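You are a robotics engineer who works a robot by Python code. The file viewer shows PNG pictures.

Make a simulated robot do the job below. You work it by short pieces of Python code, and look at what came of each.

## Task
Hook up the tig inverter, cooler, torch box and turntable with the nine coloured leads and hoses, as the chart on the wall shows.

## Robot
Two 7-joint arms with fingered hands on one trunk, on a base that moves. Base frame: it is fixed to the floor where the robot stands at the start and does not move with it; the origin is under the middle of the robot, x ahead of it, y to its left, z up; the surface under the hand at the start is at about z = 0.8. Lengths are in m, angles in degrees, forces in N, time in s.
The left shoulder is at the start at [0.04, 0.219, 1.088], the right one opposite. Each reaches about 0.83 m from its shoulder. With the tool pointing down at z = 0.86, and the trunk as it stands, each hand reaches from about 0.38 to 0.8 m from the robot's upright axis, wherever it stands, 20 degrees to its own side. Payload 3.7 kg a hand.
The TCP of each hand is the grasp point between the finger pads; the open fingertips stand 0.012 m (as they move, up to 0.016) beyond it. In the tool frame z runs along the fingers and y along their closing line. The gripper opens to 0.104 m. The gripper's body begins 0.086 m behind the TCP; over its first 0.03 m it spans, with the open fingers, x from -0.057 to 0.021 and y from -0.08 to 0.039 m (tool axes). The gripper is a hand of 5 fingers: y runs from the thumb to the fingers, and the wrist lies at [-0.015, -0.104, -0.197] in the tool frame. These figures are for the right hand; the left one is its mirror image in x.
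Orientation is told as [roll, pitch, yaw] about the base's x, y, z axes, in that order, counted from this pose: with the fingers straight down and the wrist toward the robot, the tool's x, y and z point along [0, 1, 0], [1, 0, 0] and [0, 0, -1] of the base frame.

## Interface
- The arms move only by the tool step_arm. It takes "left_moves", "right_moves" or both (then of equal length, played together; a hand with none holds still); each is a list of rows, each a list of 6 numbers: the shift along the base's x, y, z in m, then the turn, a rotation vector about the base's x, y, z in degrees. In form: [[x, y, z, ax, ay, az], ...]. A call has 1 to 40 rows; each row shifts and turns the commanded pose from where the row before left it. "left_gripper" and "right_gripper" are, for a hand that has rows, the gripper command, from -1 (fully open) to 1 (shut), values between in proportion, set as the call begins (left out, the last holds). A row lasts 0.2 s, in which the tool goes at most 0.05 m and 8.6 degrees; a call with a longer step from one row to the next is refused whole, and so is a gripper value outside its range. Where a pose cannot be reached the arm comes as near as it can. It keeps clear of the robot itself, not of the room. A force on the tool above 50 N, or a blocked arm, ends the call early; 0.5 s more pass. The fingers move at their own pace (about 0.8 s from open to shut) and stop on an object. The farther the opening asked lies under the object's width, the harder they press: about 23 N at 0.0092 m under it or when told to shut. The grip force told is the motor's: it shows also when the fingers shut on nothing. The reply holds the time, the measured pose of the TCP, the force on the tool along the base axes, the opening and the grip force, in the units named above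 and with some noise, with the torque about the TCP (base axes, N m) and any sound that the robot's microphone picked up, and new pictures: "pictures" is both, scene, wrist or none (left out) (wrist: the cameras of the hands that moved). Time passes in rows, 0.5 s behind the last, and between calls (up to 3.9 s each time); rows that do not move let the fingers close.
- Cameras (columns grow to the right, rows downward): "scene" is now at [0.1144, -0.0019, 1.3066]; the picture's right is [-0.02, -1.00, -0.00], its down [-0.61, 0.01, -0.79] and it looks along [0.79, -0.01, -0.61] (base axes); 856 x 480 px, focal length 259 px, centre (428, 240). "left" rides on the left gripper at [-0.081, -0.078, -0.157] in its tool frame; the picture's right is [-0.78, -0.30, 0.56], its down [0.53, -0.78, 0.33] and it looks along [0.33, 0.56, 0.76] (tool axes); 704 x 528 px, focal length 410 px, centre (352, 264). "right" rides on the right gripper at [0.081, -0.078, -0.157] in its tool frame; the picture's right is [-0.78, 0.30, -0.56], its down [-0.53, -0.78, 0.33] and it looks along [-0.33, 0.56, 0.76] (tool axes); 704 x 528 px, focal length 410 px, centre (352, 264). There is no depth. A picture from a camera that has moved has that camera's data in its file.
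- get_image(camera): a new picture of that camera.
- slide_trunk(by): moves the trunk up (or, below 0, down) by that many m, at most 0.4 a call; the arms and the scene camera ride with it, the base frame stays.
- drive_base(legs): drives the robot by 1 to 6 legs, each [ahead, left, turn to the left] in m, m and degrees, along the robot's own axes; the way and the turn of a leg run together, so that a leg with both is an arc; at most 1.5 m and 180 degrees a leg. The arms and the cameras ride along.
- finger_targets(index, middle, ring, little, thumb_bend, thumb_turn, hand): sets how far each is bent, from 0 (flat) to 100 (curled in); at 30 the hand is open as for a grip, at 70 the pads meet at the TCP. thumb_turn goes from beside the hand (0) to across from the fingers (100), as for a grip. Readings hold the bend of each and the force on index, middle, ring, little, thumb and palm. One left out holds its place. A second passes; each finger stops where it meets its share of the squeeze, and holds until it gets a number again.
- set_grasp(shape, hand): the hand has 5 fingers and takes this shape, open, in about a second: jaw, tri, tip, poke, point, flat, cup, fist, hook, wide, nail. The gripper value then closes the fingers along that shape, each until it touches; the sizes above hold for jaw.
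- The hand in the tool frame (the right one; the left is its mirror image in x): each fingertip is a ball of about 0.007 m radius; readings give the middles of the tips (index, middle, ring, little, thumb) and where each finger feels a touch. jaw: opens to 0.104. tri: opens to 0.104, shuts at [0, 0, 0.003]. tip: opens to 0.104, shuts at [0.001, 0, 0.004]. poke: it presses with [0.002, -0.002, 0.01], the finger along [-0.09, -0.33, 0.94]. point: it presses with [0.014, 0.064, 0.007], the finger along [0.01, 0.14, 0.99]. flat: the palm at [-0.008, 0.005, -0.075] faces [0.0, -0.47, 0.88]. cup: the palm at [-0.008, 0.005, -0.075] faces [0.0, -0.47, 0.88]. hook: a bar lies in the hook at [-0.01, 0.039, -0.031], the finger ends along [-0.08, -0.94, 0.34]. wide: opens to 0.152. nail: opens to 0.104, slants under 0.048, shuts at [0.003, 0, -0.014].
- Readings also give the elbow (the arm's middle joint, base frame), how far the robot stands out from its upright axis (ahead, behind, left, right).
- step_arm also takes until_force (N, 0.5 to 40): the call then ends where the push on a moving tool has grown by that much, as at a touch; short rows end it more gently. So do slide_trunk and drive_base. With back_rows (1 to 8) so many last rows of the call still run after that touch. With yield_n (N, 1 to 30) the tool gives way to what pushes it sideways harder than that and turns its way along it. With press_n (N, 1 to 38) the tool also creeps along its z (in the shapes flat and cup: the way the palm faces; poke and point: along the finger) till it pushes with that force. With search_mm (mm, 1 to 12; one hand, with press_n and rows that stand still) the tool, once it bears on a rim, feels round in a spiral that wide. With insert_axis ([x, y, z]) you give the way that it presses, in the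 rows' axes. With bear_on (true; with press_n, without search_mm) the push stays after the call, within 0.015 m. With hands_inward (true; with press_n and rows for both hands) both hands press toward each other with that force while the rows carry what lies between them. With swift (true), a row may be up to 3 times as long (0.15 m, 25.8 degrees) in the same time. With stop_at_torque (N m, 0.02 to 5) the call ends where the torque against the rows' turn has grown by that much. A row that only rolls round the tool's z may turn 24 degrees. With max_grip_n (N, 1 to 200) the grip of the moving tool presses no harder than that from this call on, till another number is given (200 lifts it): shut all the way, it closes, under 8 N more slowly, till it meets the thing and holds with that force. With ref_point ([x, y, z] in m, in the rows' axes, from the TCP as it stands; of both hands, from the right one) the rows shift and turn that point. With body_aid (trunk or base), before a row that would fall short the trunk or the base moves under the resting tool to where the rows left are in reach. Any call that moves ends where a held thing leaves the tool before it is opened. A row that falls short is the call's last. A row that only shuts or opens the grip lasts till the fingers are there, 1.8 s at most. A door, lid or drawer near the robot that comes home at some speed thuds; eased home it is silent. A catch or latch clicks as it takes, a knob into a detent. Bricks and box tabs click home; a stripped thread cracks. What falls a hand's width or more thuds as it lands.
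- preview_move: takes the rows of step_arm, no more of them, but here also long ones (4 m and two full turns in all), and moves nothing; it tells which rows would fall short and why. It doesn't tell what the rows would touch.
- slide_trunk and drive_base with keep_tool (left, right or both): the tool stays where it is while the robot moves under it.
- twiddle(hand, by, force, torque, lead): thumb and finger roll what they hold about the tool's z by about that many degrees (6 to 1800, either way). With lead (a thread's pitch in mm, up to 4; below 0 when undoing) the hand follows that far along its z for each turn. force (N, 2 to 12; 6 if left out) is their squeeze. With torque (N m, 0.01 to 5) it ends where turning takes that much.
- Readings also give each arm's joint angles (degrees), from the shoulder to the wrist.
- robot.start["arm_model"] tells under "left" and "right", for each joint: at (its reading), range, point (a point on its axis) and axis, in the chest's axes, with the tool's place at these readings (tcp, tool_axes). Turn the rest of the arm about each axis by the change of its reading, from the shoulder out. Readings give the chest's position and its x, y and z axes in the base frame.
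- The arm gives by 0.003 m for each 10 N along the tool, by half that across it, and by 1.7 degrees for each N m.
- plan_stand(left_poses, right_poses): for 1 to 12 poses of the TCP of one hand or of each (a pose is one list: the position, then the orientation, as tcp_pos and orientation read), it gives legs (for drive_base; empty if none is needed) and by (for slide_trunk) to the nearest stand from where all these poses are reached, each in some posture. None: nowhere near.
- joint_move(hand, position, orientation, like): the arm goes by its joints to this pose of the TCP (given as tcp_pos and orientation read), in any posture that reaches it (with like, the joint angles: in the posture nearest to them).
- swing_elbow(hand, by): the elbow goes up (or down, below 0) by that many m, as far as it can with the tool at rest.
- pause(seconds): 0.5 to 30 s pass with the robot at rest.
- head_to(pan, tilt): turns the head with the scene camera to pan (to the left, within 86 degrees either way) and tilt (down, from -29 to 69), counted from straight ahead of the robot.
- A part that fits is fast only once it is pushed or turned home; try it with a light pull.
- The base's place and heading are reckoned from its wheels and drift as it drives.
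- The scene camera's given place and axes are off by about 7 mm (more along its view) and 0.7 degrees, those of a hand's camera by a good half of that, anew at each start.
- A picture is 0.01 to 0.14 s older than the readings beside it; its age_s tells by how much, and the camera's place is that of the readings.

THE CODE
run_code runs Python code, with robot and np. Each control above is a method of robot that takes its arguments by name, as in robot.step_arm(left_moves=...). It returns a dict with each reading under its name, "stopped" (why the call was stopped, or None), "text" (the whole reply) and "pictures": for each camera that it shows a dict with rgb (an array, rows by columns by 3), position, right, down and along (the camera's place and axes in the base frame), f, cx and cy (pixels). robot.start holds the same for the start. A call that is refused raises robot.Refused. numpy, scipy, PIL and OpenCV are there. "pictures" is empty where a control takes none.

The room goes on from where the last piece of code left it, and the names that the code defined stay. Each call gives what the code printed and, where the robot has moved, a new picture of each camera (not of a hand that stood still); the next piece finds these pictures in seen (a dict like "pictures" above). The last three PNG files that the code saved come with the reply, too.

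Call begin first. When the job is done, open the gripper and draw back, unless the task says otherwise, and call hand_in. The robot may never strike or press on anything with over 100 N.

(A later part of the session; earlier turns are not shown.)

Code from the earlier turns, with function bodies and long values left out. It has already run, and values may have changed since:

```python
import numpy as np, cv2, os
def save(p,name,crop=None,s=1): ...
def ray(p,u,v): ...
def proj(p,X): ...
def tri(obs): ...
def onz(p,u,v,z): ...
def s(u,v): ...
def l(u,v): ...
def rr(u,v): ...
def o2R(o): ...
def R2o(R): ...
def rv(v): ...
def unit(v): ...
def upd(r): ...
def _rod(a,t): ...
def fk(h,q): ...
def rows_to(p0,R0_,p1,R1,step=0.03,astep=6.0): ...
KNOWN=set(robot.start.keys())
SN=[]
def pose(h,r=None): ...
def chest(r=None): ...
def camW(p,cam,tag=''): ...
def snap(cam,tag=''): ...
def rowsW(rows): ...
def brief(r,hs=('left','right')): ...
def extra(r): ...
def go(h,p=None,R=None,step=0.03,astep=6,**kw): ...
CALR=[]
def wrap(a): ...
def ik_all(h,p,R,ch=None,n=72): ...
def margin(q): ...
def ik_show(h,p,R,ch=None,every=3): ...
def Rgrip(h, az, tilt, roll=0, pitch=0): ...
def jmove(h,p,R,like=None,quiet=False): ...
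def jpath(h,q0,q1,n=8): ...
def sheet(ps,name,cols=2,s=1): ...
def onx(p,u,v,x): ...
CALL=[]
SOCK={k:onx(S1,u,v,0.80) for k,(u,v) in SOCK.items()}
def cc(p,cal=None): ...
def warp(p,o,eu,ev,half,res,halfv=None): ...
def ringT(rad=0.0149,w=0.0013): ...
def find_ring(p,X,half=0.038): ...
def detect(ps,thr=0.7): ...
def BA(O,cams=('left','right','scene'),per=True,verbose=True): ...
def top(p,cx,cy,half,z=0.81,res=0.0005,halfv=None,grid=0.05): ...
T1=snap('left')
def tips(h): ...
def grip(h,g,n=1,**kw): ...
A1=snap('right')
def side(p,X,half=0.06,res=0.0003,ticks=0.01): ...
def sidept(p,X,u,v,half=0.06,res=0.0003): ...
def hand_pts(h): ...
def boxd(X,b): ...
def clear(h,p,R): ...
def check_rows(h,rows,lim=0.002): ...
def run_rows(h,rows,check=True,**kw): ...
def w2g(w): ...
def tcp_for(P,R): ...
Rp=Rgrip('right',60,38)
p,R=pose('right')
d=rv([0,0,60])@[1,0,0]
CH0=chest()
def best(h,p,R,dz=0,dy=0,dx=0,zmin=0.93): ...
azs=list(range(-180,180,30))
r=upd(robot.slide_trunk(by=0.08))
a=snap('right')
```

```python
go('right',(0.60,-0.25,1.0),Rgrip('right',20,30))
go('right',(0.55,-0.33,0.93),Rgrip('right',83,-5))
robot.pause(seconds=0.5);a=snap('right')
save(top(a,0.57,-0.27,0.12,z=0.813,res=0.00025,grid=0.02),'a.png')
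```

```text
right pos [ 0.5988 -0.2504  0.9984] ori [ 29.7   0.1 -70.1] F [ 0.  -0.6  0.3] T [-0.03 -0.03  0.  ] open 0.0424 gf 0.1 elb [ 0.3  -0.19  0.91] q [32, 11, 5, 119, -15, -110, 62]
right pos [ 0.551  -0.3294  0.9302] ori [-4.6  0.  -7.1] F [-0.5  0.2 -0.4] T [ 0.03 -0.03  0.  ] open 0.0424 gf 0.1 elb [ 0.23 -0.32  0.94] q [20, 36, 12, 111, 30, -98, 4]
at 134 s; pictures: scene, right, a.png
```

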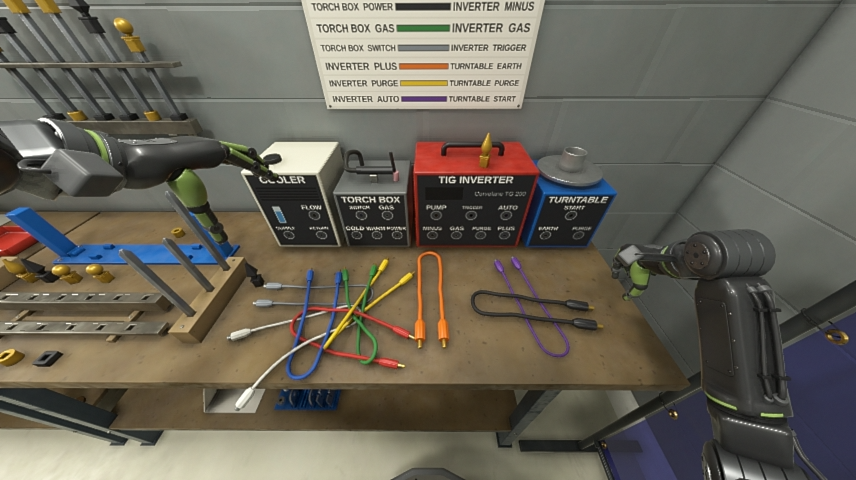

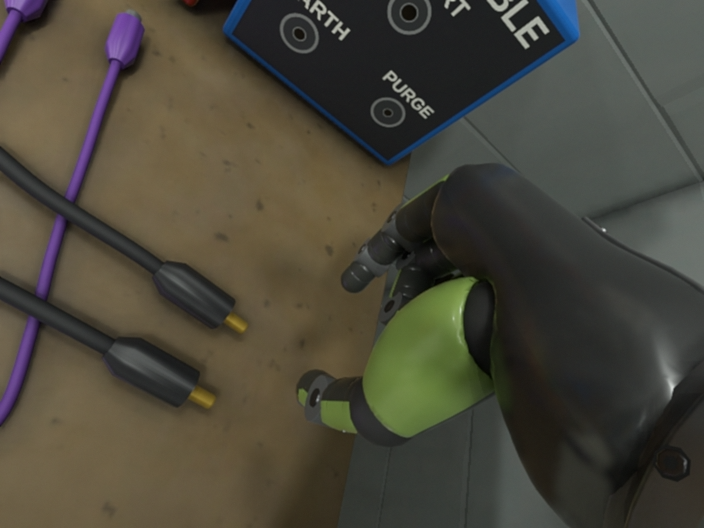

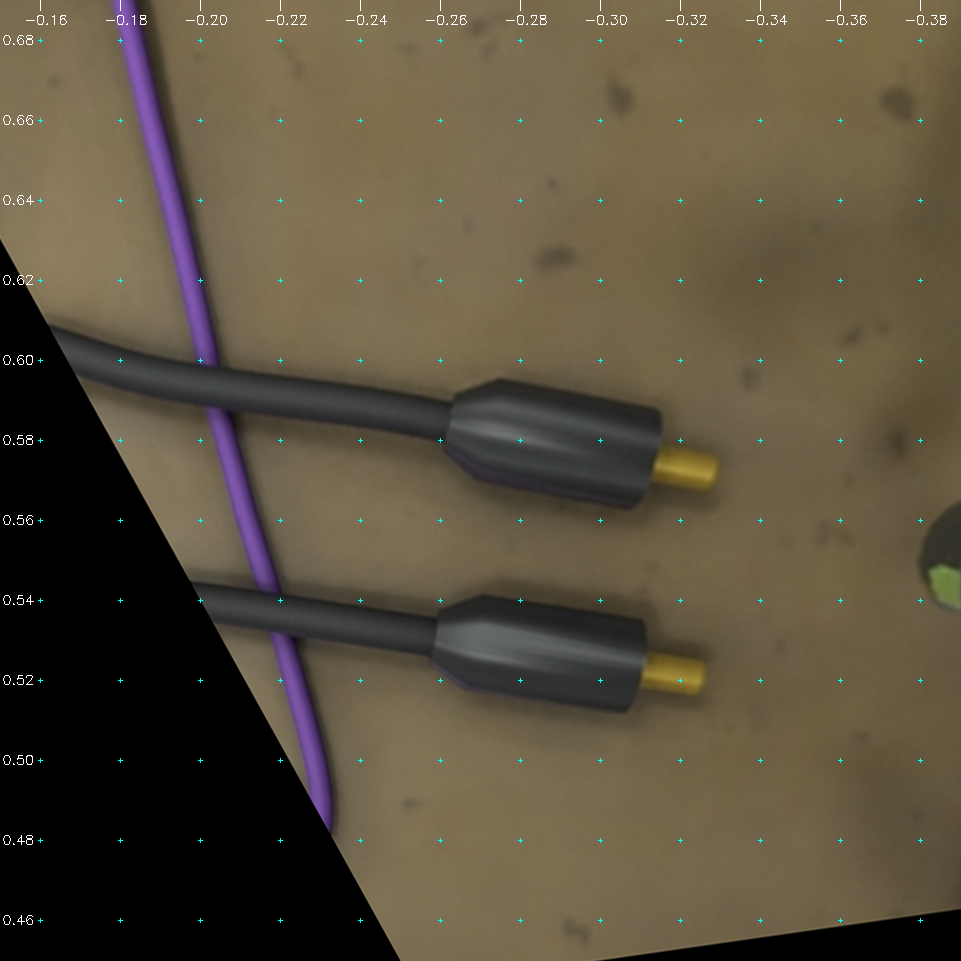

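```python
MOD={'power':dict(rp=0.0044,Lp=0.018,rb=0.0118,Lb=0.038,rt=0.0062,Lt=0.050),
     'hose':dict(rp=0.003,Lp=0.014,rb=0.008,Lb=0.031,rt=0.005,Lt=0.042),
     'sig':dict(rp=0.005,Lp=0.009,rb=0.010,Lb=0.028,rt=0.005,Lt=0.040)}
def axis_of(az,el):
    az=np.radians(az);el=np.radians(el);return np.stack([np.cos(az)*np.cos(el),np.sin(az)*np.cos(el),np.sin(el)],-1)
def azel(a): return np.degrees(np.arctan2(a[1],a[0])),np.degrees(np.arcsin(a[2]/np.linalg.norm(a)))
def contour(q,O,A,m):
    "O,A: (K,3). gives pixel points (K,N,2), normals, weights"
    O=np.atleast_2d(O);A=np.atleast_2d(A);g=lambda k:np.reshape(m[k],(-1,1))
    v=O-0.01*A-q['position'];v/=np.linalg.norm(v,axis=1,keepdims=True)
    n=np.cross(A,v);n/=np.linalg.norm(n,axis=1,keepdims=True);al=(v*A).sum(1,keepdims=True)
    mm=-(v-al*A);mm/=np.linalg.norm(mm,axis=1,keepdims=True);sg=np.sign(al)
    P=[];T=[];Wt=[]
    def line(s0,r0,s1,r1,k,w):
        for side_ in(1,-1):
            a0=O+s0*A+side_*r0*n;a1=O+s1*A+side_*r1*n
            for t in (np.arange(k)+0.5)/k:P.append(a0+(a1-a0)*t);T.append(a1-a0);Wt.append(w)
    line(0,g('rb'),-g('Lb'),g('rb'),12,1);line(-g('Lb'),g('rb'),-g('Lt'),g('rt'),4,1);line(0.3*g('Lp'),g('rp'),g('Lp'),g('rp'),5,1.3)
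    def arc(s,r_,phs,w,sgn):
        for ph in np.radians(phs):
            P.append(O+s*A+r_*(np.cos(ph)*n+np.sin(ph)*mm*sgn));T.append(-np.sin(ph)*n+np.cos(ph)*mm*sgn);Wt.append(w)
    arc(0,g('rb'),[30,45,60,120,135,150],1.2,sg);arc(g('Lp'),g('rp'),[50,75,105,130],1.2,sg)
    P=np.stack(P,1);T=np.stack(T,1);T/=np.linalg.norm(T,axis=2,keepdims=True)
    uv=proj(q,P);t=proj(q,P+T*1e-4)-uv;t/=np.linalg.norm(t,axis=2,keepdims=True)+1e-12
    return uv,np.stack([-t[...,1],t[...,0]],-1),np.array(Wt)
def feat(p):
    if 'lab' not in SN[p['id']]:
        im=np.asarray(p['rgb']).astype(np.float32)/255
        lab=cv2.cvtColor(im,cv2.COLOR_RGB2Lab);lab[...,0]*=0.7
        SN[p['id']]['lab']=cv2.GaussianBlur(lab,(0,0),0.6)
    return SN[p['id']]['lab']
def samp(F,uv):
    uv=uv.astype(np.float32)-0.5;return cv2.remap(F,uv[...,0],uv[...,1],cv2.INTER_LINEAR,borderMode=cv2.BORDER_REPLICATE)
def pscore(qs,O,A,m,d=1.0):
    S=0
    for q in qs:
        uv,N,Wt=contour(q,O,A,m);F=feat(q)
        c=np.linalg.norm(samp(F,uv+N*d)-samp(F,uv-N*d),axis=-1)
        S=S+((c/(c+8))*Wt).sum(1)/Wt.sum()
    return S/len(qs)
def fitplug(ps,O,A,kind,sig=(0.003,0.003,0.003,6,6),free=(),seed=0,lam=0.01):
    "O: centre of the body's front face; A: axis toward the tip; sig: along, sideways, up, yaw, pitch"
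    qs=[cc(p) for p in ps];m0=MOD[kind];A=unit(A);az,el=azel(A);S_=unit(np.cross([0,0,1],A));U_=np.cross(A,S_)
    sig=np.r_[sig,[0.0015 if k[0]=='L' else 0.0007 for k in free]];rng=np.random.default_rng(seed)
    def un(x):
        x=np.atleast_2d(x)*sig;m=dict(m0)
        for i,k in enumerate(free):m[k]=m0[k]+x[:,5+i]
        A2=axis_of(az+x[:,3],el+x[:,4])
        return np.asarray(O)-0.012*A+x[:,:1]*A+x[:,1:2]*S_+x[:,2:3]*U_+0.012*A2,A2,m
    bestx=None
    for rep in range(3):
        mu=np.zeros(len(sig));C=np.eye(len(sig))
        for it in range(16):
            X=rng.multivariate_normal(mu,C,400);d=max(1.0,2.5-0.2*it)
            sc=pscore(qs,*un(X),d)-lam*(X**2).sum(1)/2;E=X[np.argsort(-sc)[:40]]
            mu=E.mean(0);C=0.7*np.cov(E.T)+0.3*C+1e-5*np.eye(len(sig))
        s=pscore(qs,*un(mu))[0]-lam*(mu**2).sum()/2
        if bestx is None or s>bestx[0]:bestx=(s,mu)
    O2,A2,m=un(bestx[1]);m={k:float(np.ravel(v)[0]) for k,v in m.items()}
    return O2[0],A2[0],m,round(float(bestx[0]),3)
def overlay(p,O,A,m,half=0.045,px=440,extra_pts=()):
    q=cc(p);c=np.asarray(O)-0.012*np.asarray(A);uv0=proj(q,c);hp=half*q['f']/((c-q['position'])@q['along']);s=px/(2*hp)
    M=np.array([[s,0,px/2-s*(uv0[0]-0.5)-0.5],[0,s,px/2-s*(uv0[1]-0.5)-0.5]]);im=cv2.warpAffine(np.asarray(p['rgb']),M,(px,px),flags=cv2.INTER_CUBIC)
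    im=(255*(im/255.)**0.8).astype(np.uint8)
    uv,N,_=contour(q,O,A,m)
    for x in uv[0]:cv2.circle(im,tuple(np.round((x-uv0)*s+px/2).astype(int).tolist()),1,(0,255,255),-1)
    for X in extra_pts:cv2.drawMarker(im,tuple(np.round((proj(q,X)-uv0)*s+px/2).astype(int).tolist()),(255,0,255),cv2.MARKER_CROSS,9,1)
    return im
FR=('rp','Lp','rb','Lb','rt','Lt');ims=[]
tests=[('power',[a,CALR[0],SN[a['id']-1]],(0.5235,-0.308,0.812),-98),('power',[T1,CALL[4],CALR[0]][:1],(0.485,0.108,0.812),180),
('hose',[T1,CALL[6],CALL[5],A1],(0.684,0.138,0.808),-42),('hose',[T1],(0.432,0.154,0.808),-100),('sig',[CALR[2],CALR[3],CALR[1]],(0.735,-0.172,0.81),12),('sig',[CALL[1],CALL[2],CALL[3]],(0.587,0.533,0.81),88)]
for kind,ps,O_,az in tests:
    O2,A2,m,s=fitplug(ps,O_,axis_of(az,0),kind,sig=(0.004,0.004,0.001,6,2),free=FR);print(kind,O2,np.round(azel(A2),1),{k:round(v*1000,1) for k,v in m.items()},s)
    ims+=[overlay(p,O2,A2,m,px=380) for p in ps[:2]]
sheet(ims,'a.png',4)
```

```text
power [ 0.5236 -0.3075  0.8121] [-98.5  -0.4] {'rp': 4.5, 'Lp': 17.5, 'rb': 11.9, 'Lb': 38.7, 'rt': 6.3, 'Lt': 50.1} 0.33
power [0.4863 0.1081 0.812 ] [-178.7   -0. ] {'rp': 3.9, 'Lp': 18.1, 'rb': 12.2, 'Lb': 38.2, 'rt': 6.2, 'Lt': 50.0} 0.744
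hose [0.6819 0.1399 0.8085] [-42.6   0.4] {'rp': 3.0, 'Lp': 14.6, 'rb': 8.1, 'Lb': 30.9, 'rt': 5.2, 'Lt': 42.0} 0.738
hose [0.432  0.1538 0.808 ] [-99.5  -0.1] {'rp': 2.7, 'Lp': 14.2, 'rb': 8.0, 'Lb': 30.9, 'rt': 5.0, 'Lt': 41.7} 0.756
sig [ 0.7412 -0.169   0.8101] [11.1 -0.3] {'rp': 5.2, 'Lp': 9.1, 'rb': 9.7, 'Lb': 27.7, 'rt': 4.9, 'Lt': 39.5} 0.689
sig [0.5869 0.5299 0.81  ] [86.9  0.4] {'rp': 4.3, 'Lp': 8.9, 'rb': 9.7, 'Lb': 28.0, 'rt': 5.0, 'Lt': 40.4} 0.23
at 134 s; pictures: a.png
```

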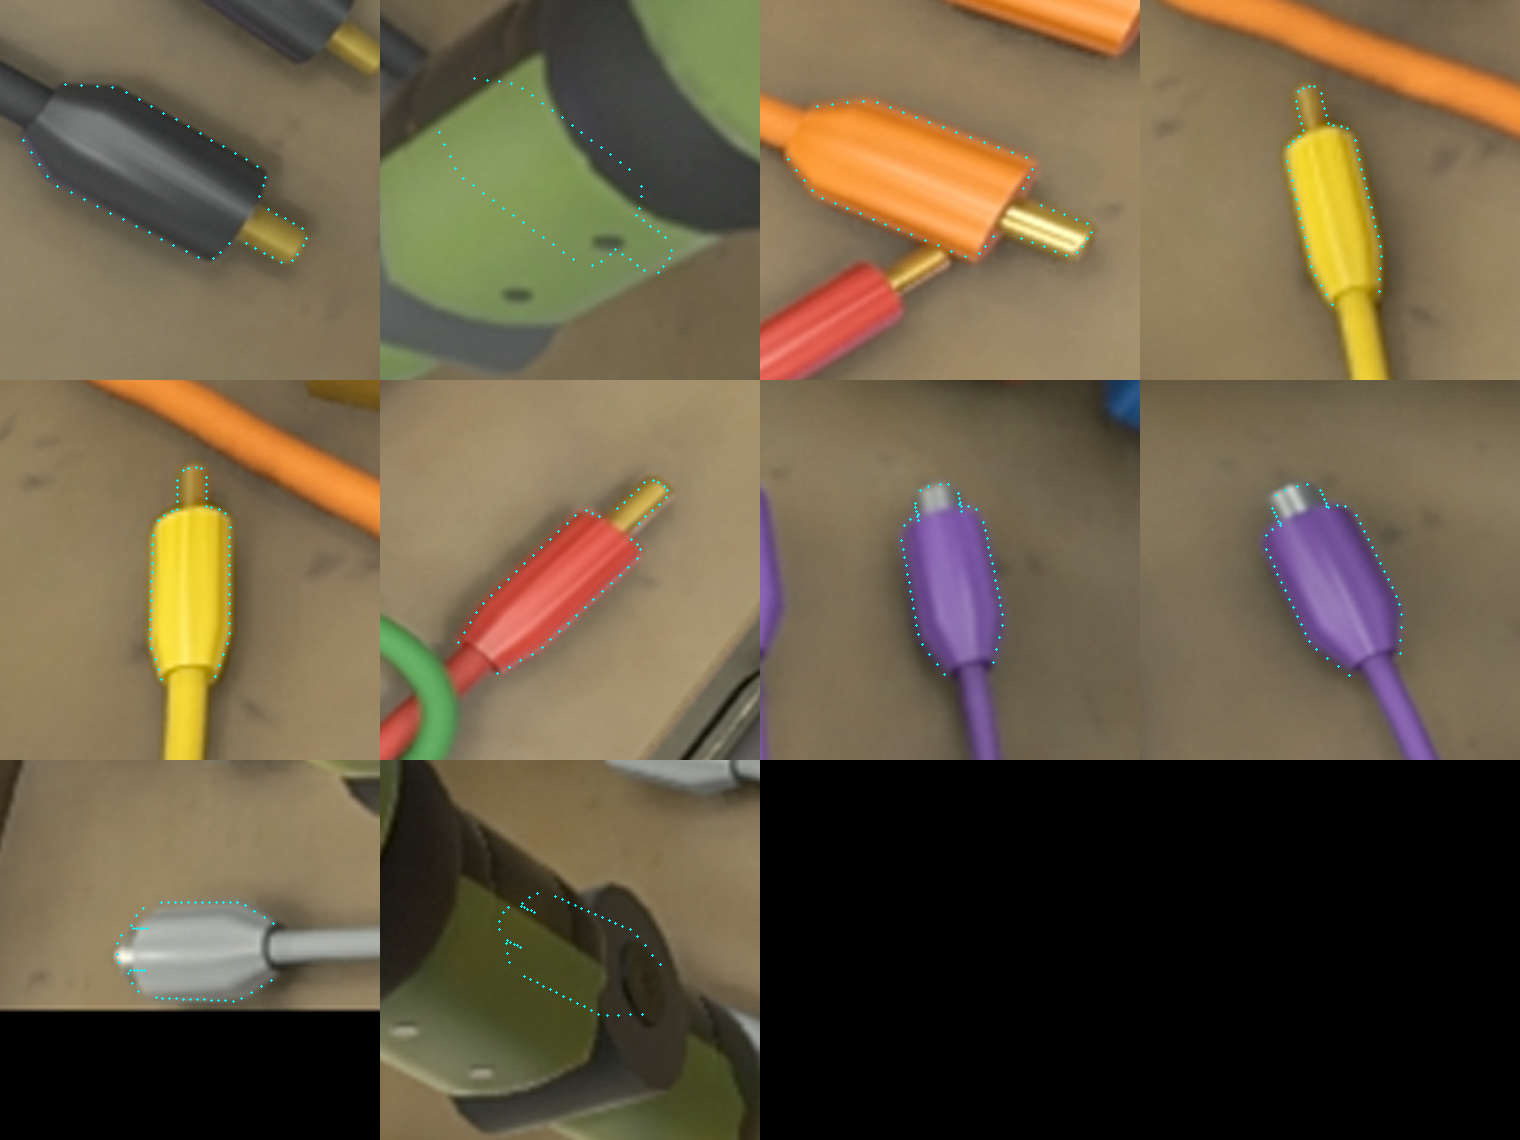

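```python
MOD['power'].update(rp=0.004,rb=0.012);MOD['sig'].update(rb=0.0098)
go('right',(0.58,-0.10,0.94),Rgrip('right',45,25))
robot.pause(seconds=0.5);a=snap('right');S=snap('scene')
sheet([top(a,0.58,-0.06,0.09,z=0.805,res=0.00025,grid=0.02),top(S,0.58,-0.06,0.09,z=0.805,res=0.00025,grid=0.02)],'a.png')
for az,t in((0,25),(10,25),(20,25)): print(best('right',(0.58,-0.03,0.81),Rgrip('right',az,t),0.08))
```

```text
right pos [ 0.5789 -0.102   0.9397] ori [ 24.7  -0.2 -45. ] F [-0.2 -0.5 -0.7] T [ 0.    0.   -0.02] open 0.0424 gf 0.2 elb [ 0.27 -0.19  0.89] q [25, 12, -15, 124, -4, -106, 66]
(20, array([  86.7071,   10.3678, -121.8881,   90.7409, -118.7567,   94.5432,    7.4805]), array([ 0.4325, -0.1675,  1.1405]))
(23, array([  87.879 ,   13.4147, -123.6805,   96.5947, -125.2078,   90.9686,    3.0204]), array([ 0.4304, -0.1845,  1.1465]))
(22, array([  82.4114,   20.5298, -116.943 ,  101.6151, -137.782 ,   92.2877,   -7.4562]), array([ 0.4181, -0.2217,  1.1202]))
at 137 s; pictures: scene, right, a.png
```

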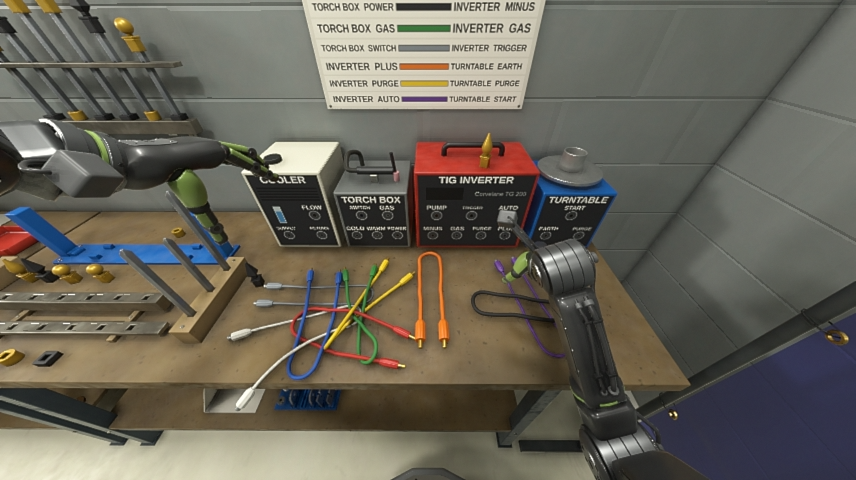

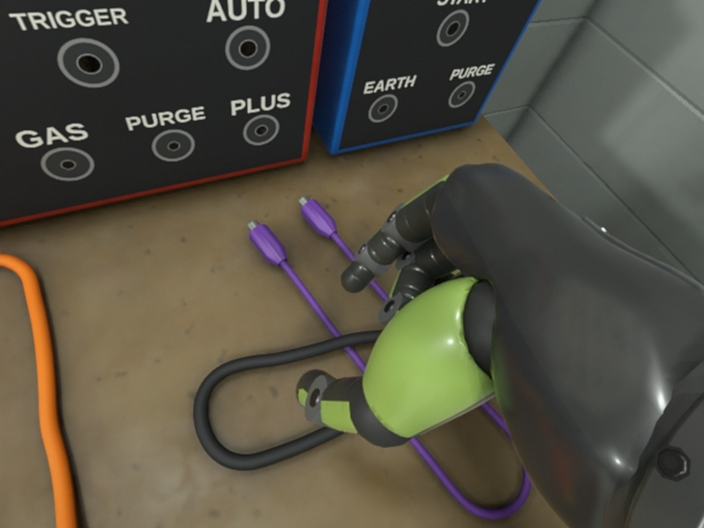

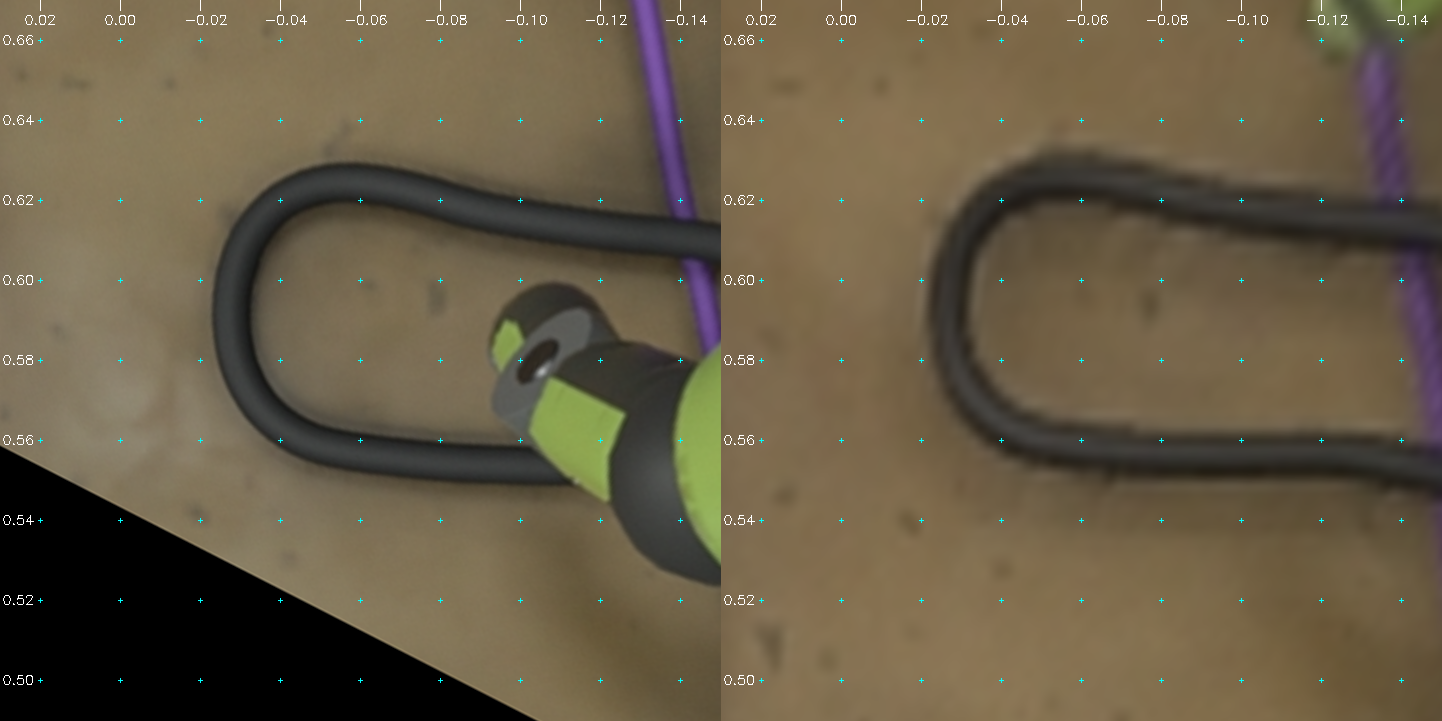

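```python
def swing(h,by):
    r=upd(robot.swing_elbow(hand=h,by=by));brief(r,[h]);extra(r)
    if r.get('stopped'): print('swing stopped')
    return r
swing('right',0.15)
O_=np.array([0.5236,-0.3075,0.812]);A_=axis_of(-98.5,0);G=O_-0.024*A_
Rk=Rgrip('right',81.5,-8)
go('right',tcp_for(G+[0,0,0.07],Rk),Rk,g=w2g(0.036))
go('right',tcp_for(G+[0,0,0.02],Rk),Rk,step=0.02,quiet=True)
go('right',tcp_for(G,Rk),Rk,step=0.008)
grip('right',1.0,max_grip_n=20);tips('right');b=snap('right')
p,R=pose('right');go('right',p+[0,0.0,0.10],R,step=0.015);tips('right')
save(b,'a.png',(180,180,480,460),3)
```

```text
right pos [ 0.5788 -0.1016  0.9395] ori [ 24.7  -0.2 -45. ] F [ 0.8  0.7 -0.1] T [ 0.01 -0.01 -0.04] open 0.0424 gf 0.0 elb [ 0.31 -0.35  1.04] q [55, 48, -60, 124, 28, -96, 113]
right pos [ 0.5274 -0.2825  0.8858] ori [-7.7  0.4 -8.4] F [-0.6 -0.4 -0.7] T [-0.02 -0.06  0.02] open 0.0373 gf 0.1 elb [ 0.19 -0.43  1.12] q [51, 76, -63, 119, 42, -68, 56]
right pos [ 0.5271 -0.2819  0.8161] ori [-8.2 -0.2 -8.3] F [-0.5 -0.4 -0.7] T [-0.02  0.02 -0.01] open 0.0373 gf 0.0 elb [ 0.2  -0.43  1.1 ] q [47, 73, -70, 115, 32, -61, 63]
right pos [ 0.527  -0.2824  0.8163] ori [-8.2 -0.1 -8.5] F [ 0.9 -0.7 -0.1] T [ 0.   -0.05 -0.02] open 0.0227 gf 20.8 elb [ 0.2  -0.43  1.1 ] q [47, 73, -70, 115, 32, -61, 63]
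  >> left_mean force: [-0.11, 0.07, -0.2] | right_mean force: [-0.17, 0.12, -0.01] | right_touch: [[0.0045, 0.0131, 0.0022], -, -, -, [-0.0003, -0.0117, 0.0042]]
right tip open 0.0227 bend [63.0, 96.0, 98.0, 99.0, 63.0, 100.0] ff [16.3, 0.0, 0.0, 0.0, 16.1, 0.0]
[[ 0.0038  0.0178  0.0038]
 [-0.0088 -0.0043 -0.0527]
 [-0.0251 -0.0068 -0.0596]
 [-0.0357 -0.0064 -0.066 ]
 [ 0.     -0.0158  0.0023]]
right pos [ 0.5259 -0.2805  0.9172] ori [-8.3 -0.1 -8.5] F [-0.4  0.4 -1.2] T [-0.03  0.01 -0.01] open 0.0206 gf 20.4 elb [ 0.2  -0.43  1.13] q [56, 78, -63, 121, 46, -72, 54]
  >> right_touch: [[-0.0002, 0.0131, 0.0017], -, -, -, [0.0005, -0.0104, 0.0037]]
right tip open 0.0206 bend [63.0, 100.0, 100.0, 100.0, 63.0, 100.0] ff [17.0, 0.0, 0.0, 0.1, 16.9, 0.0]
[[ 0.0004  0.017   0.0029]
 [-0.0085 -0.0022 -0.0586]
 [-0.0247 -0.0043 -0.0659]
 [-0.0371 -0.005  -0.0703]
 [-0.0004 -0.0164  0.003 ]]
at 146 s; pictures: scene, right, a.png
```

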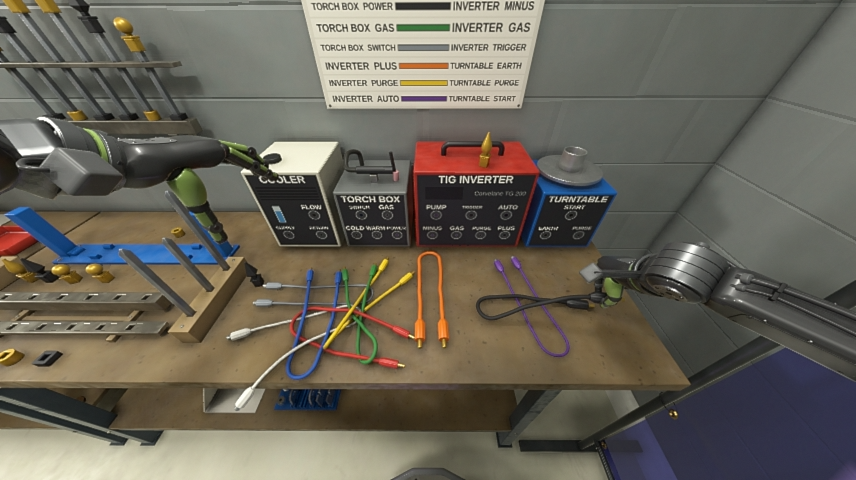

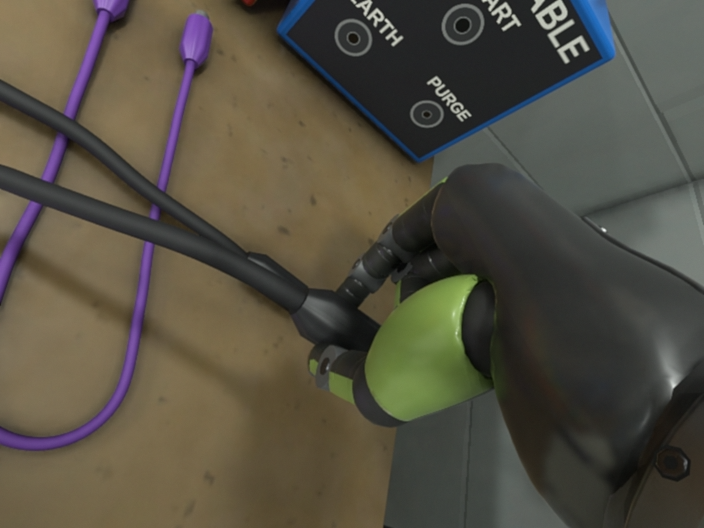

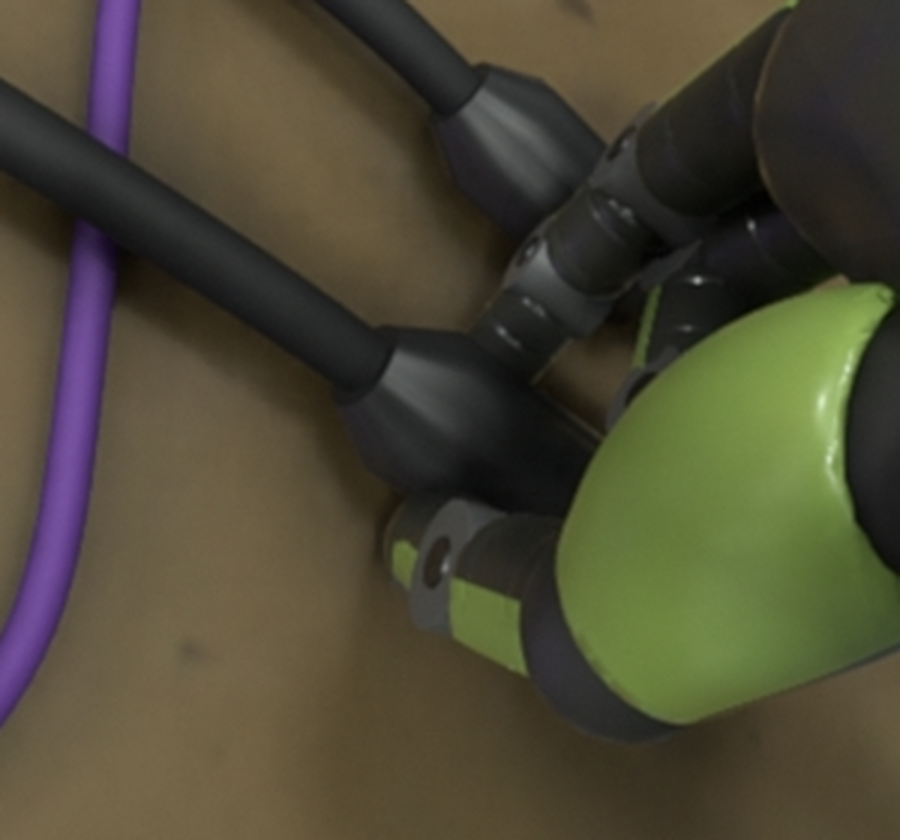

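```python
print(best('right',(0.70,-0.06,0.82),Rgrip('right',171,-8),0.08))
go('right',(0.60,-0.23,1.0),Rgrip('right',110,-8),step=0.02,astep=4)
s1=snap('scene')
go('right',(0.66,-0.12,1.02),Rgrip('right',145,-8),step=0.02,astep=4)
s2=snap('scene');sheet([s1['rgb'][200:420,380:720],s2['rgb'][200:420,380:720]],'a.png',s=2)
```

```text
(45, array([ 71.0631,  26.0436, -80.738 ,  47.5755, 110.2058, -57.0661, -75.1304]), array([ 0.3976, -0.2487,  1.0772]))
right pos [ 0.6017 -0.2311  0.9993] ori [-7.8  0.1 19.6] F [-0.9  0.  -0.5] T [-0.05 -0.04 -0.02] open 0.0206 gf 20.4 elb [ 0.26 -0.41  1.13] q [71, 66, -60, 106, 68, -71, 16]
  >> right_touch: [[-0.0001, 0.0121, 0.0028], -, -, -, [-0.0002, -0.0103, 0.0038]]
right pos [ 0.6602 -0.1192  1.0186] ori [-7.7  0.  54.9] F [ 1.  -0.2 -1.1] T [-0.05 -0.01 -0.01] open 0.0206 gf 20.7 elb [ 0.35 -0.34  1.12] q [77, 45, -59, 85, 84, -73, -22]
  >> right_touch: [[0.0001, 0.0124, 0.0013], -, -, -, [0.0, -0.0109, 0.0033]]
at 150 s; pictures: scene, right, a.png
```

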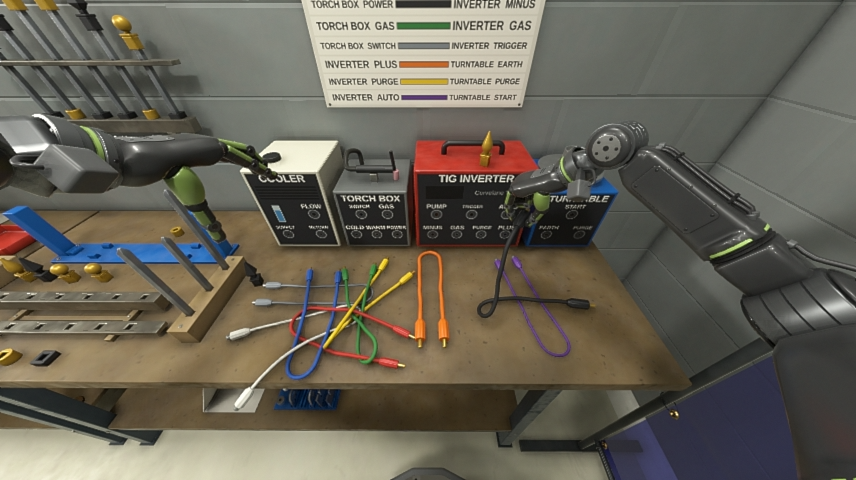

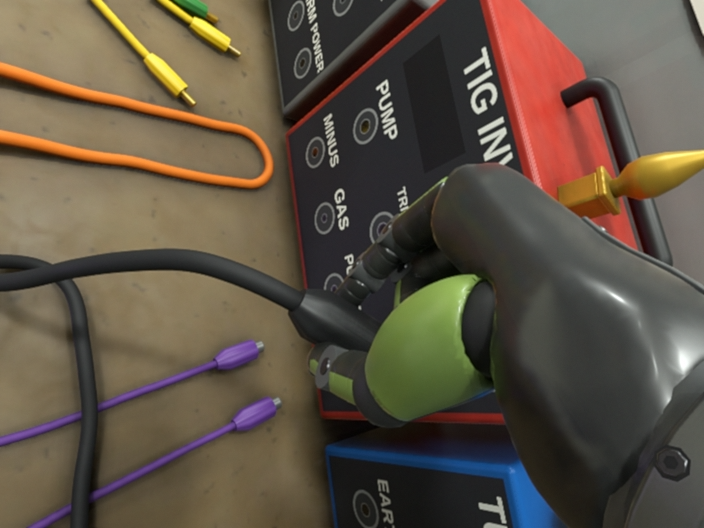

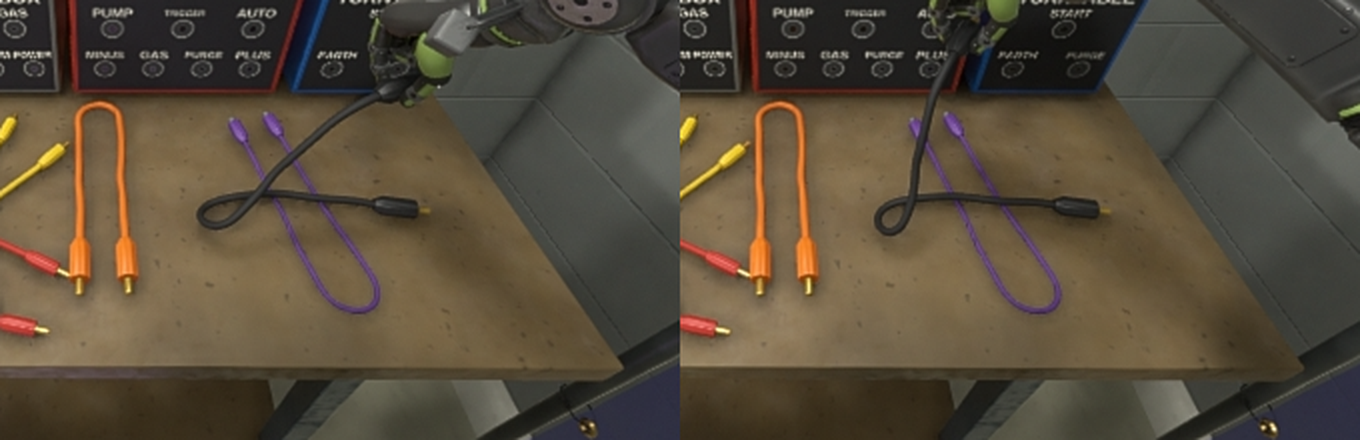

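```python
def release(h,w,up=0.05,back=0.0):
    grip(h,w2g(w),quiet=True)
    p,R=pose(h);go(h,p-back*R[:,2]+[0,0,up],R,step=0.02,quiet=True)
def extra(r):
    skip=('joints allow','mean force','_touch')
    out=[ln for ln in r['text'].split('\n') if ln.split(':')[0] not in KNOWN and not any(s in ln for s in skip) and not ln.startswith('stops so far') and not ln.startswith('stopped in row')]
    if out: print('  >>',' | '.join(out))
go('right',(0.58,-0.22,0.98),Rgrip('right',105,-8),step=0.025,astep=5,quiet=True)
Rk=Rgrip('right',88,-8)
go('right',(0.53,-0.27,0.87),Rk,step=0.025,quiet=True)
go('right',(0.53,-0.272,0.818),Rk,step=0.015)
release('right',0.036,0.09)
go('right',(0.56,-0.33,0.93),Rk,quiet=True)
robot.pause(seconds=0.5);a=snap('right')
O2,A2,m,s=fitplug([a],(0.576,-0.311,0.812),axis_of(-101,0),'power',sig=(0.006,0.006,0.0003,8,1));print(O2,azel(A2),s)
save(overlay(a,O2,A2,m),'a.png')
```

```text
right pos [ 0.5293 -0.2719  0.8181] ori [-7.9  0.1 -1.8] F [ 0.5 -0.9 -0.9] T [ 0.02 -0.04  0.03] open 0.0209 gf 20.3 elb [ 0.2  -0.43  1.09] q [43, 73, -66, 114, 33, -57, 55]
[ 0.5798 -0.3124  0.812 ] (np.float64(-99.08332424219209), np.float64(-0.1472347100154177)) 0.554
at 160 s; pictures: scene, right, a.png
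```

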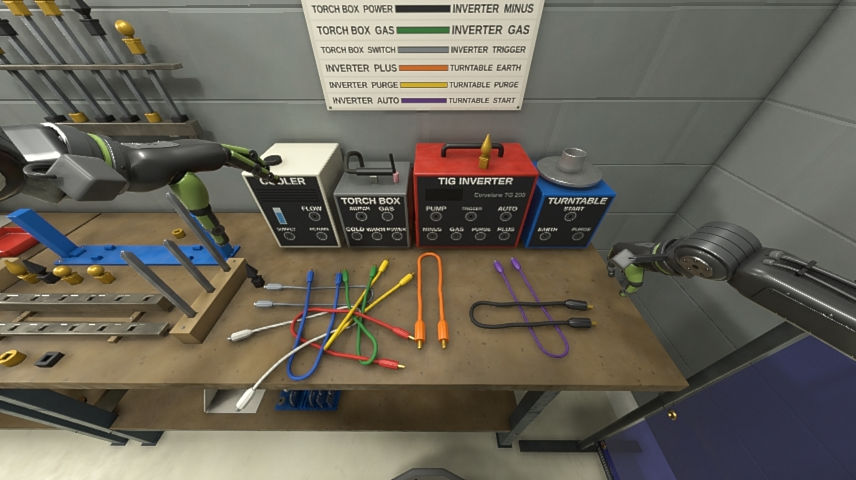

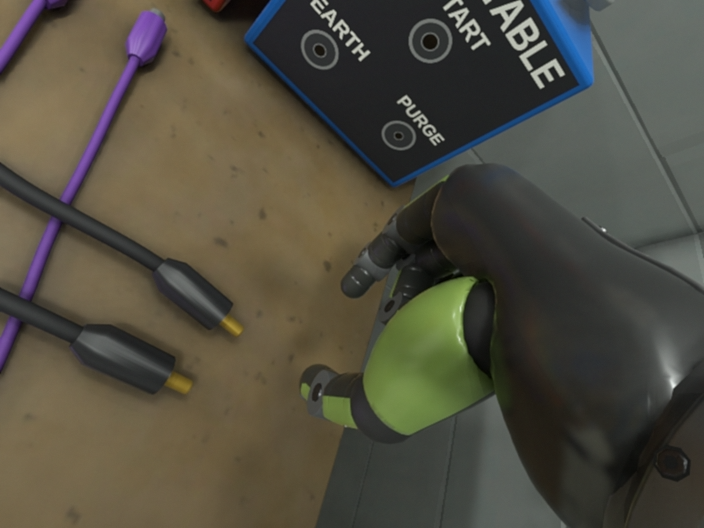

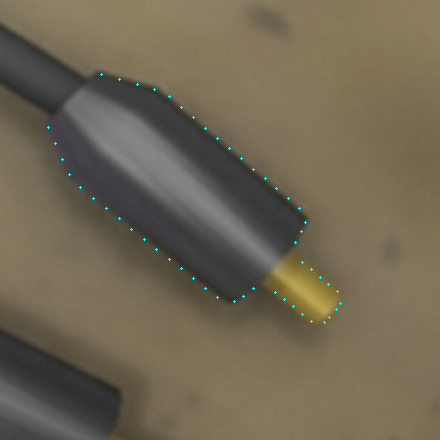

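```python
def Rfor(h,A,tilt,flip=False,roll=0):
    az,el=azel(A);s=1 if h=='right' else -1
    if flip:az,el=az+180,-el
    return Rgrip(h,az,tilt,roll=roll*s,pitch=el)
def pick(h,O,A,kind,tilt=38,flip=False,back=None,ow=None,roll=0,F=22,above=0.06,dz=0.0,lift=0.0):
    m=MOD[kind];back=back if back is not None else {'power':0.024,'hose':0.02,'sig':0.018}[kind]
    G=np.asarray(O)-back*np.asarray(A)+[0,0,dz];R=Rfor(h,A,tilt,flip,roll);ow=ow or 2*m['rb']+0.012
    go(h,tcp_for(G+[0,0,above],R),R,g=w2g(ow),quiet=True)
    go(h,tcp_for(G+[0,0,0.018],R),R,step=0.02,quiet=True)
    r=go(h,tcp_for(G,R),R,step=0.006,until_force=5,quiet=True)
    if r['stopped']:print('touch on the way down',pose(h)[0]-tcp_for(G,R))
    err=tcp_for(G,R)-pose(h)[0]
    if not r['stopped'] and np.linalg.norm(err)>0.0013: run_rows(h,[list(err)+[0,0,0]],check=False,quiet=True)
    r=grip(h,1.0,max_grip_n=F);print('   tips',np.array(r[h+'_fingertips'])[[0,4]].ravel(),'ff',r[h+'_finger forces'])
    p,Rm=pose(h);HELD[h]=dict(O=Rm.T@(np.asarray(O)-p),A=Rm.T@np.asarray(A),kind=kind)
    if r[h+'_opening']<2*m['rb']-0.007: raise RuntimeError('grip too narrow')
    if lift: go(h,p+[0,0,lift],Rm,step=0.015)
    return r
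HELD={}
def held(h):
    p,R=pose(h);return p+R@HELD[h]['O'],R@HELD[h]['A']
pick('right',O2,A2,'power',tilt=-8,flip=True,lift=0.06)
go('right',(0.66,-0.18,0.93),Rgrip('right',130,-8),step=0.025,astep=5,quiet=True)
Rk=Rgrip('right',178,-8)
go('right',(0.705,0.0,0.88),Rk,step=0.025,astep=5)
go('right',(0.705,0.0,0.818),Rk,step=0.015)
release('right',0.036,0.10)
go('right',(0.54,-0.28,0.94),Rgrip('right',95,-8),quiet=True)
```

```text
right pos [ 0.5828 -0.2871  0.8146] ori [-7.8 -0.2 -9.2] F [-0.5 -0.  -0.2] T [ 0.01 -0.01  0.02] open 0.0187 gf 21.7 elb [ 0.23 -0.41  1.07] q [49, 65, -67, 102, 35, -60, 55]
   tips [-0.0007  0.0158  0.0026 -0.0017 -0.0157  0.0028] ff [20.2, 0.0, 0.0, 0.0, 20.4, 0.1]
right pos [ 0.5836 -0.289   0.8745] ori [-7.9 -0.3 -9.2] F [-1.2 -0.8 -0.8] T [-0.01 -0.01  0.04] open 0.0197 gf 21.7 elb [ 0.23 -0.41  1.1 ] q [54, 68, -64, 107, 42, -67, 51]
right pos [0.7048 0.001  0.8781] ori [-8.  -0.1 88. ] F [-0.2 -0.  -0.8] T [ 0.   -0.02  0.01] open 0.0196 gf 22.6 elb [ 0.41 -0.21  1.08] q [71, 18, -63, 47, 95, -70, -71]
right pos [0.7055 0.0001 0.8196] ori [-7.9  0.  88. ] F [ 0.8  0.4 -0.1] T [-0.05 -0.    0.03] open 0.0185 gf 22.2 elb [ 0.41 -0.19  1.05] q [67, 14, -62, 39, 94, -66, -79]
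at 181 s; pictures: scene, right
```

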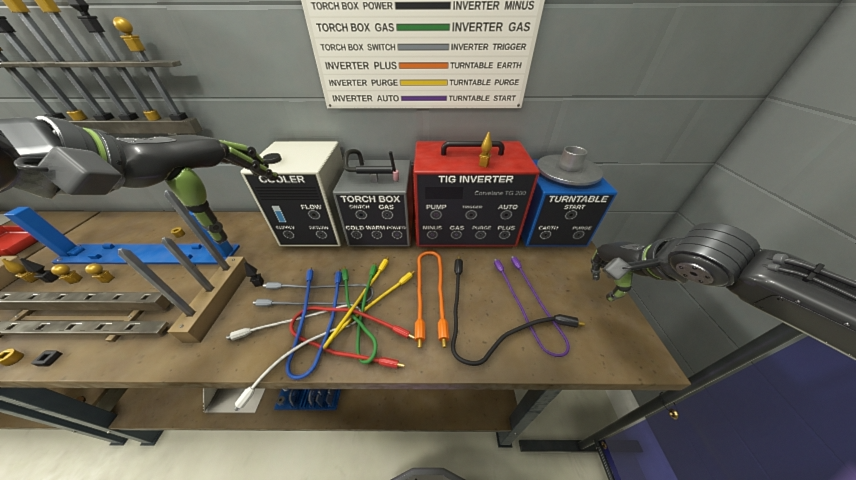

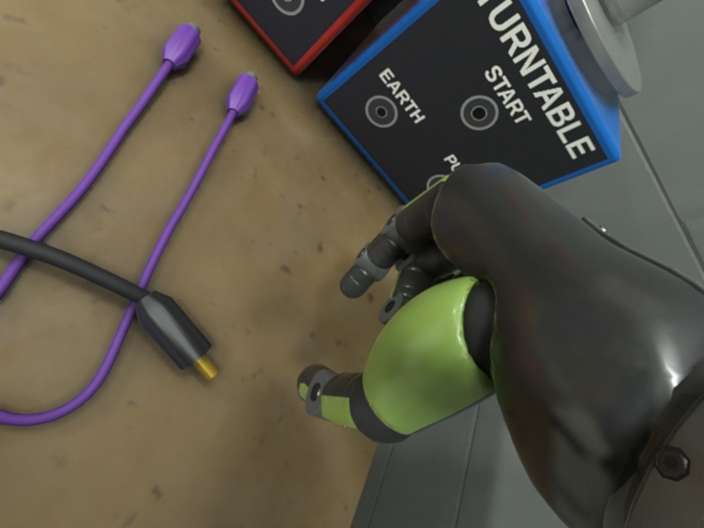

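```python
def locate(ps,tip,rear,kind,z=None,sig=None,name='a.png',show=True):
    "tip, rear: pixels (in ps[0]) of the pin's end and the body's rear end, taken at height z"
    m=MOD[kind];zz=0.8+m['rb'] if z is None else z;q=cc(ps[0])
    T=onz(q,*tip,zz);B=onz(q,*rear,zz);A=unit(T-B);O=(T+B)/2+A*(m['Lt']-m['Lp'])/2
    if sig is None: sig=(0.003,0.003,0.0003 if len(ps)==1 else 0.003,5,1 if len(ps)==1 else 5)
    O,A,m,s=fitplug(ps,O,A,kind,sig=sig);print('plug',O,np.round(azel(A),1),'score',s)
    if show: sheet([overlay(p,O,A,m) for p in ps],name,len(ps))
    return O,A
a=snap('right')
O2,A2=locate([a],(212,375),(143,297),'power')
pick('right',O2,A2,'power',tilt=-8,flip=True,lift=0.05)
go('right',(0.65,-0.18,0.90),Rgrip('right',130,-8),step=0.025,astep=5,quiet=True)
Rk=Rgrip('right',178,-8)
go('right',(0.715,-0.058,0.87),Rk,step=0.025,astep=5)
go('right',(0.715,-0.058,0.817),Rk,step=0.015)
release('right',0.036,0.10)
go('right',(0.62,-0.22,0.95),Rgrip('right',70,25),quiet=True)
```

```text
plug [ 0.529  -0.2659  0.812 ] [-103.3   -0.3] score 0.52
right pos [ 0.5343 -0.2427  0.815 ] ori [ -7.9  -0.1 -13.2] F [-0.7 -0.2  0. ] T [0.01 0.01 0.  ] open 0.0179 gf 21.7 elb [ 0.23 -0.41  1.07] q [49, 66, -72, 116, 29, -71, 70]
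   tips [ 0.0022  0.0165  0.0047 -0.0014 -0.0153  0.0016] ff [20.8, 0.0, 0.0, 0.1, 21.0, 0.1]
right pos [ 0.5331 -0.2428  0.8644] ori [ -7.9  -0.1 -13.2] F [-0.4  0.7 -0.7] T [-0.04 -0.01 -0.02] open 0.0181 gf 21.6 elb [ 0.23 -0.42  1.09] q [53, 68, -68, 120, 35, -76, 67]
right pos [ 0.7149 -0.0567  0.8715] ori [-7.7  0.  87.6] F [-0.5 -0.4 -0.2] T [ 0.01 -0.02  0.  ] open 0.0181 gf 22.2 elb [ 0.41 -0.23  1.08] q [73, 21, -65, 40, 100, -72, -80]
right pos [ 0.7167 -0.0569  0.8181] ori [-8.2 -0.1 88.1] F [ 0.2  0.6 -0.1] T [-0.03 -0.02  0.  ] open 0.0181 gf 21.8 elb [ 0.41 -0.2   1.06] q [69, 17, -63, 31, 99, -69, -89]
at 201 s; pictures: scene, right, a.png
```

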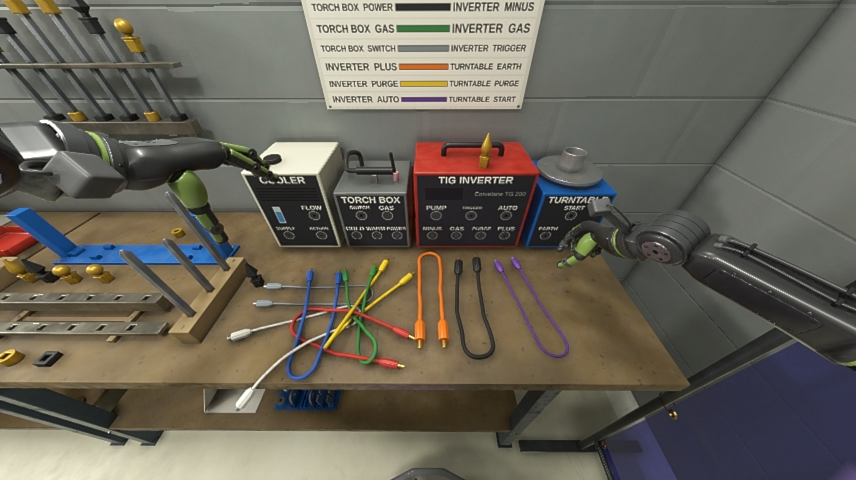

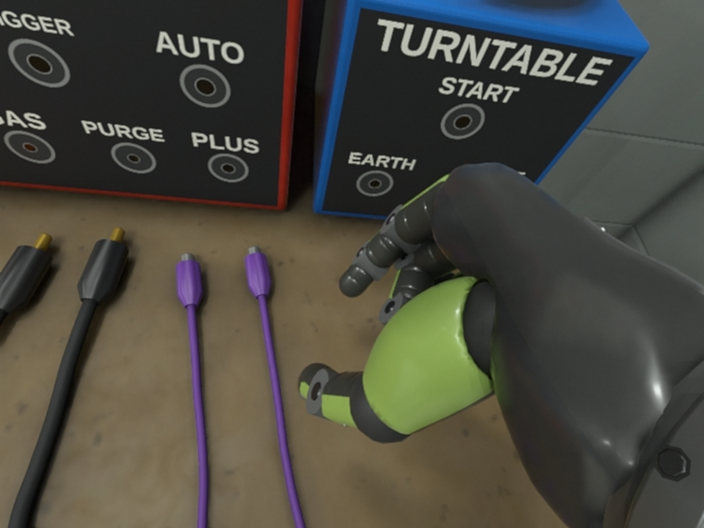

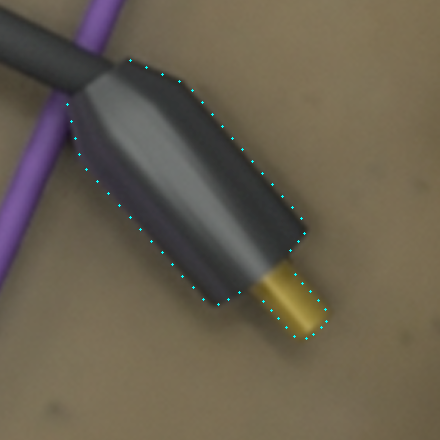

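```python
a=snap('right')
Op2,Ap2=locate([a,CALR[2]],(254,248),(262,296),'sig')
Op1,Ap1=locate([a,CALR[2]],(188,254),(191,304),'sig',name='b.png')
def place(h,O,A,w,roll_keep=True,up=0.07,above=0.05,step=0.025):
    "turn the held plug (least turn about the vertical, then level) to axis A and set its face centre at O"
    p,R=pose(h);Oc,Ac=held(h);R2=rv([0,0,wrap(azel(A)[0]-azel(Ac)[0])])@R
    A2=R2@HELD[h]['A'];ax=np.cross(A2,A)
    if np.linalg.norm(ax)>1e-6:R2=rv(unit(ax)*np.degrees(np.arcsin(np.linalg.norm(ax))))@R2
    p2=np.asarray(O)-R2@HELD[h]['O']
    go(h,p2+[0,0,above],R2,step=step,astep=5,quiet=True)
    go(h,p2+[0,0,0.012],R2,step=0.02,quiet=True)
    go(h,p2,R2,step=0.006,until_force=3)
    release(h,w,up)
pick('right',Op2,Ap2,'sig',tilt=35,lift=0.05)
b=snap('right')
go('right',(0.63,-0.31,0.92),Rgrip('right',-5,35),step=0.025)
place('right',(0.545,-0.395,0.811),axis_of(-5,0),0.032,above=0.07)
```

```text
plug [ 0.741  -0.169   0.8098] [12.2 -1. ] score 0.705
plug [ 0.7294 -0.1153  0.8096] [12.  -0.8] score 0.692
right pos [ 0.7224 -0.1741  0.8126] ori [ 34.1   0.1 -77.8] F [-0.3 -0.4 -0.1] T [-0.03 -0.02  0.01] open 0.0122 gf 22.2 elb [ 0.35 -0.28  1.01] q [53, 31, -68, 77, 11, -81, 138]
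   tips [ 0.0009  0.0136  0.0035 -0.0004 -0.0147  0.0029] ff [20.1, 0.1, 0.0, 0.0, 20.1, 0.0]
Traceback (most recent call last):
  File "code37", line 15, in <module>
    pick('right',Op2,Ap2,'sig',tilt=35,lift=0.05)
    ~~~~^^^^^^^^^^^^^^^^^^^^^^^^^^^^^^^^^^^^^^^^^
  File "code35", line 17, in pick
    if r[h+'_opening']<2*m['rb']-0.007: raise RuntimeError('grip too narrow')
                                        ^^^^^^^^^^^^^^^^^^^^^^^^^^^^^^^^^^^^^
RuntimeError: grip too narrow
at 207 s; pictures: scene, right, a.png, b.png
```

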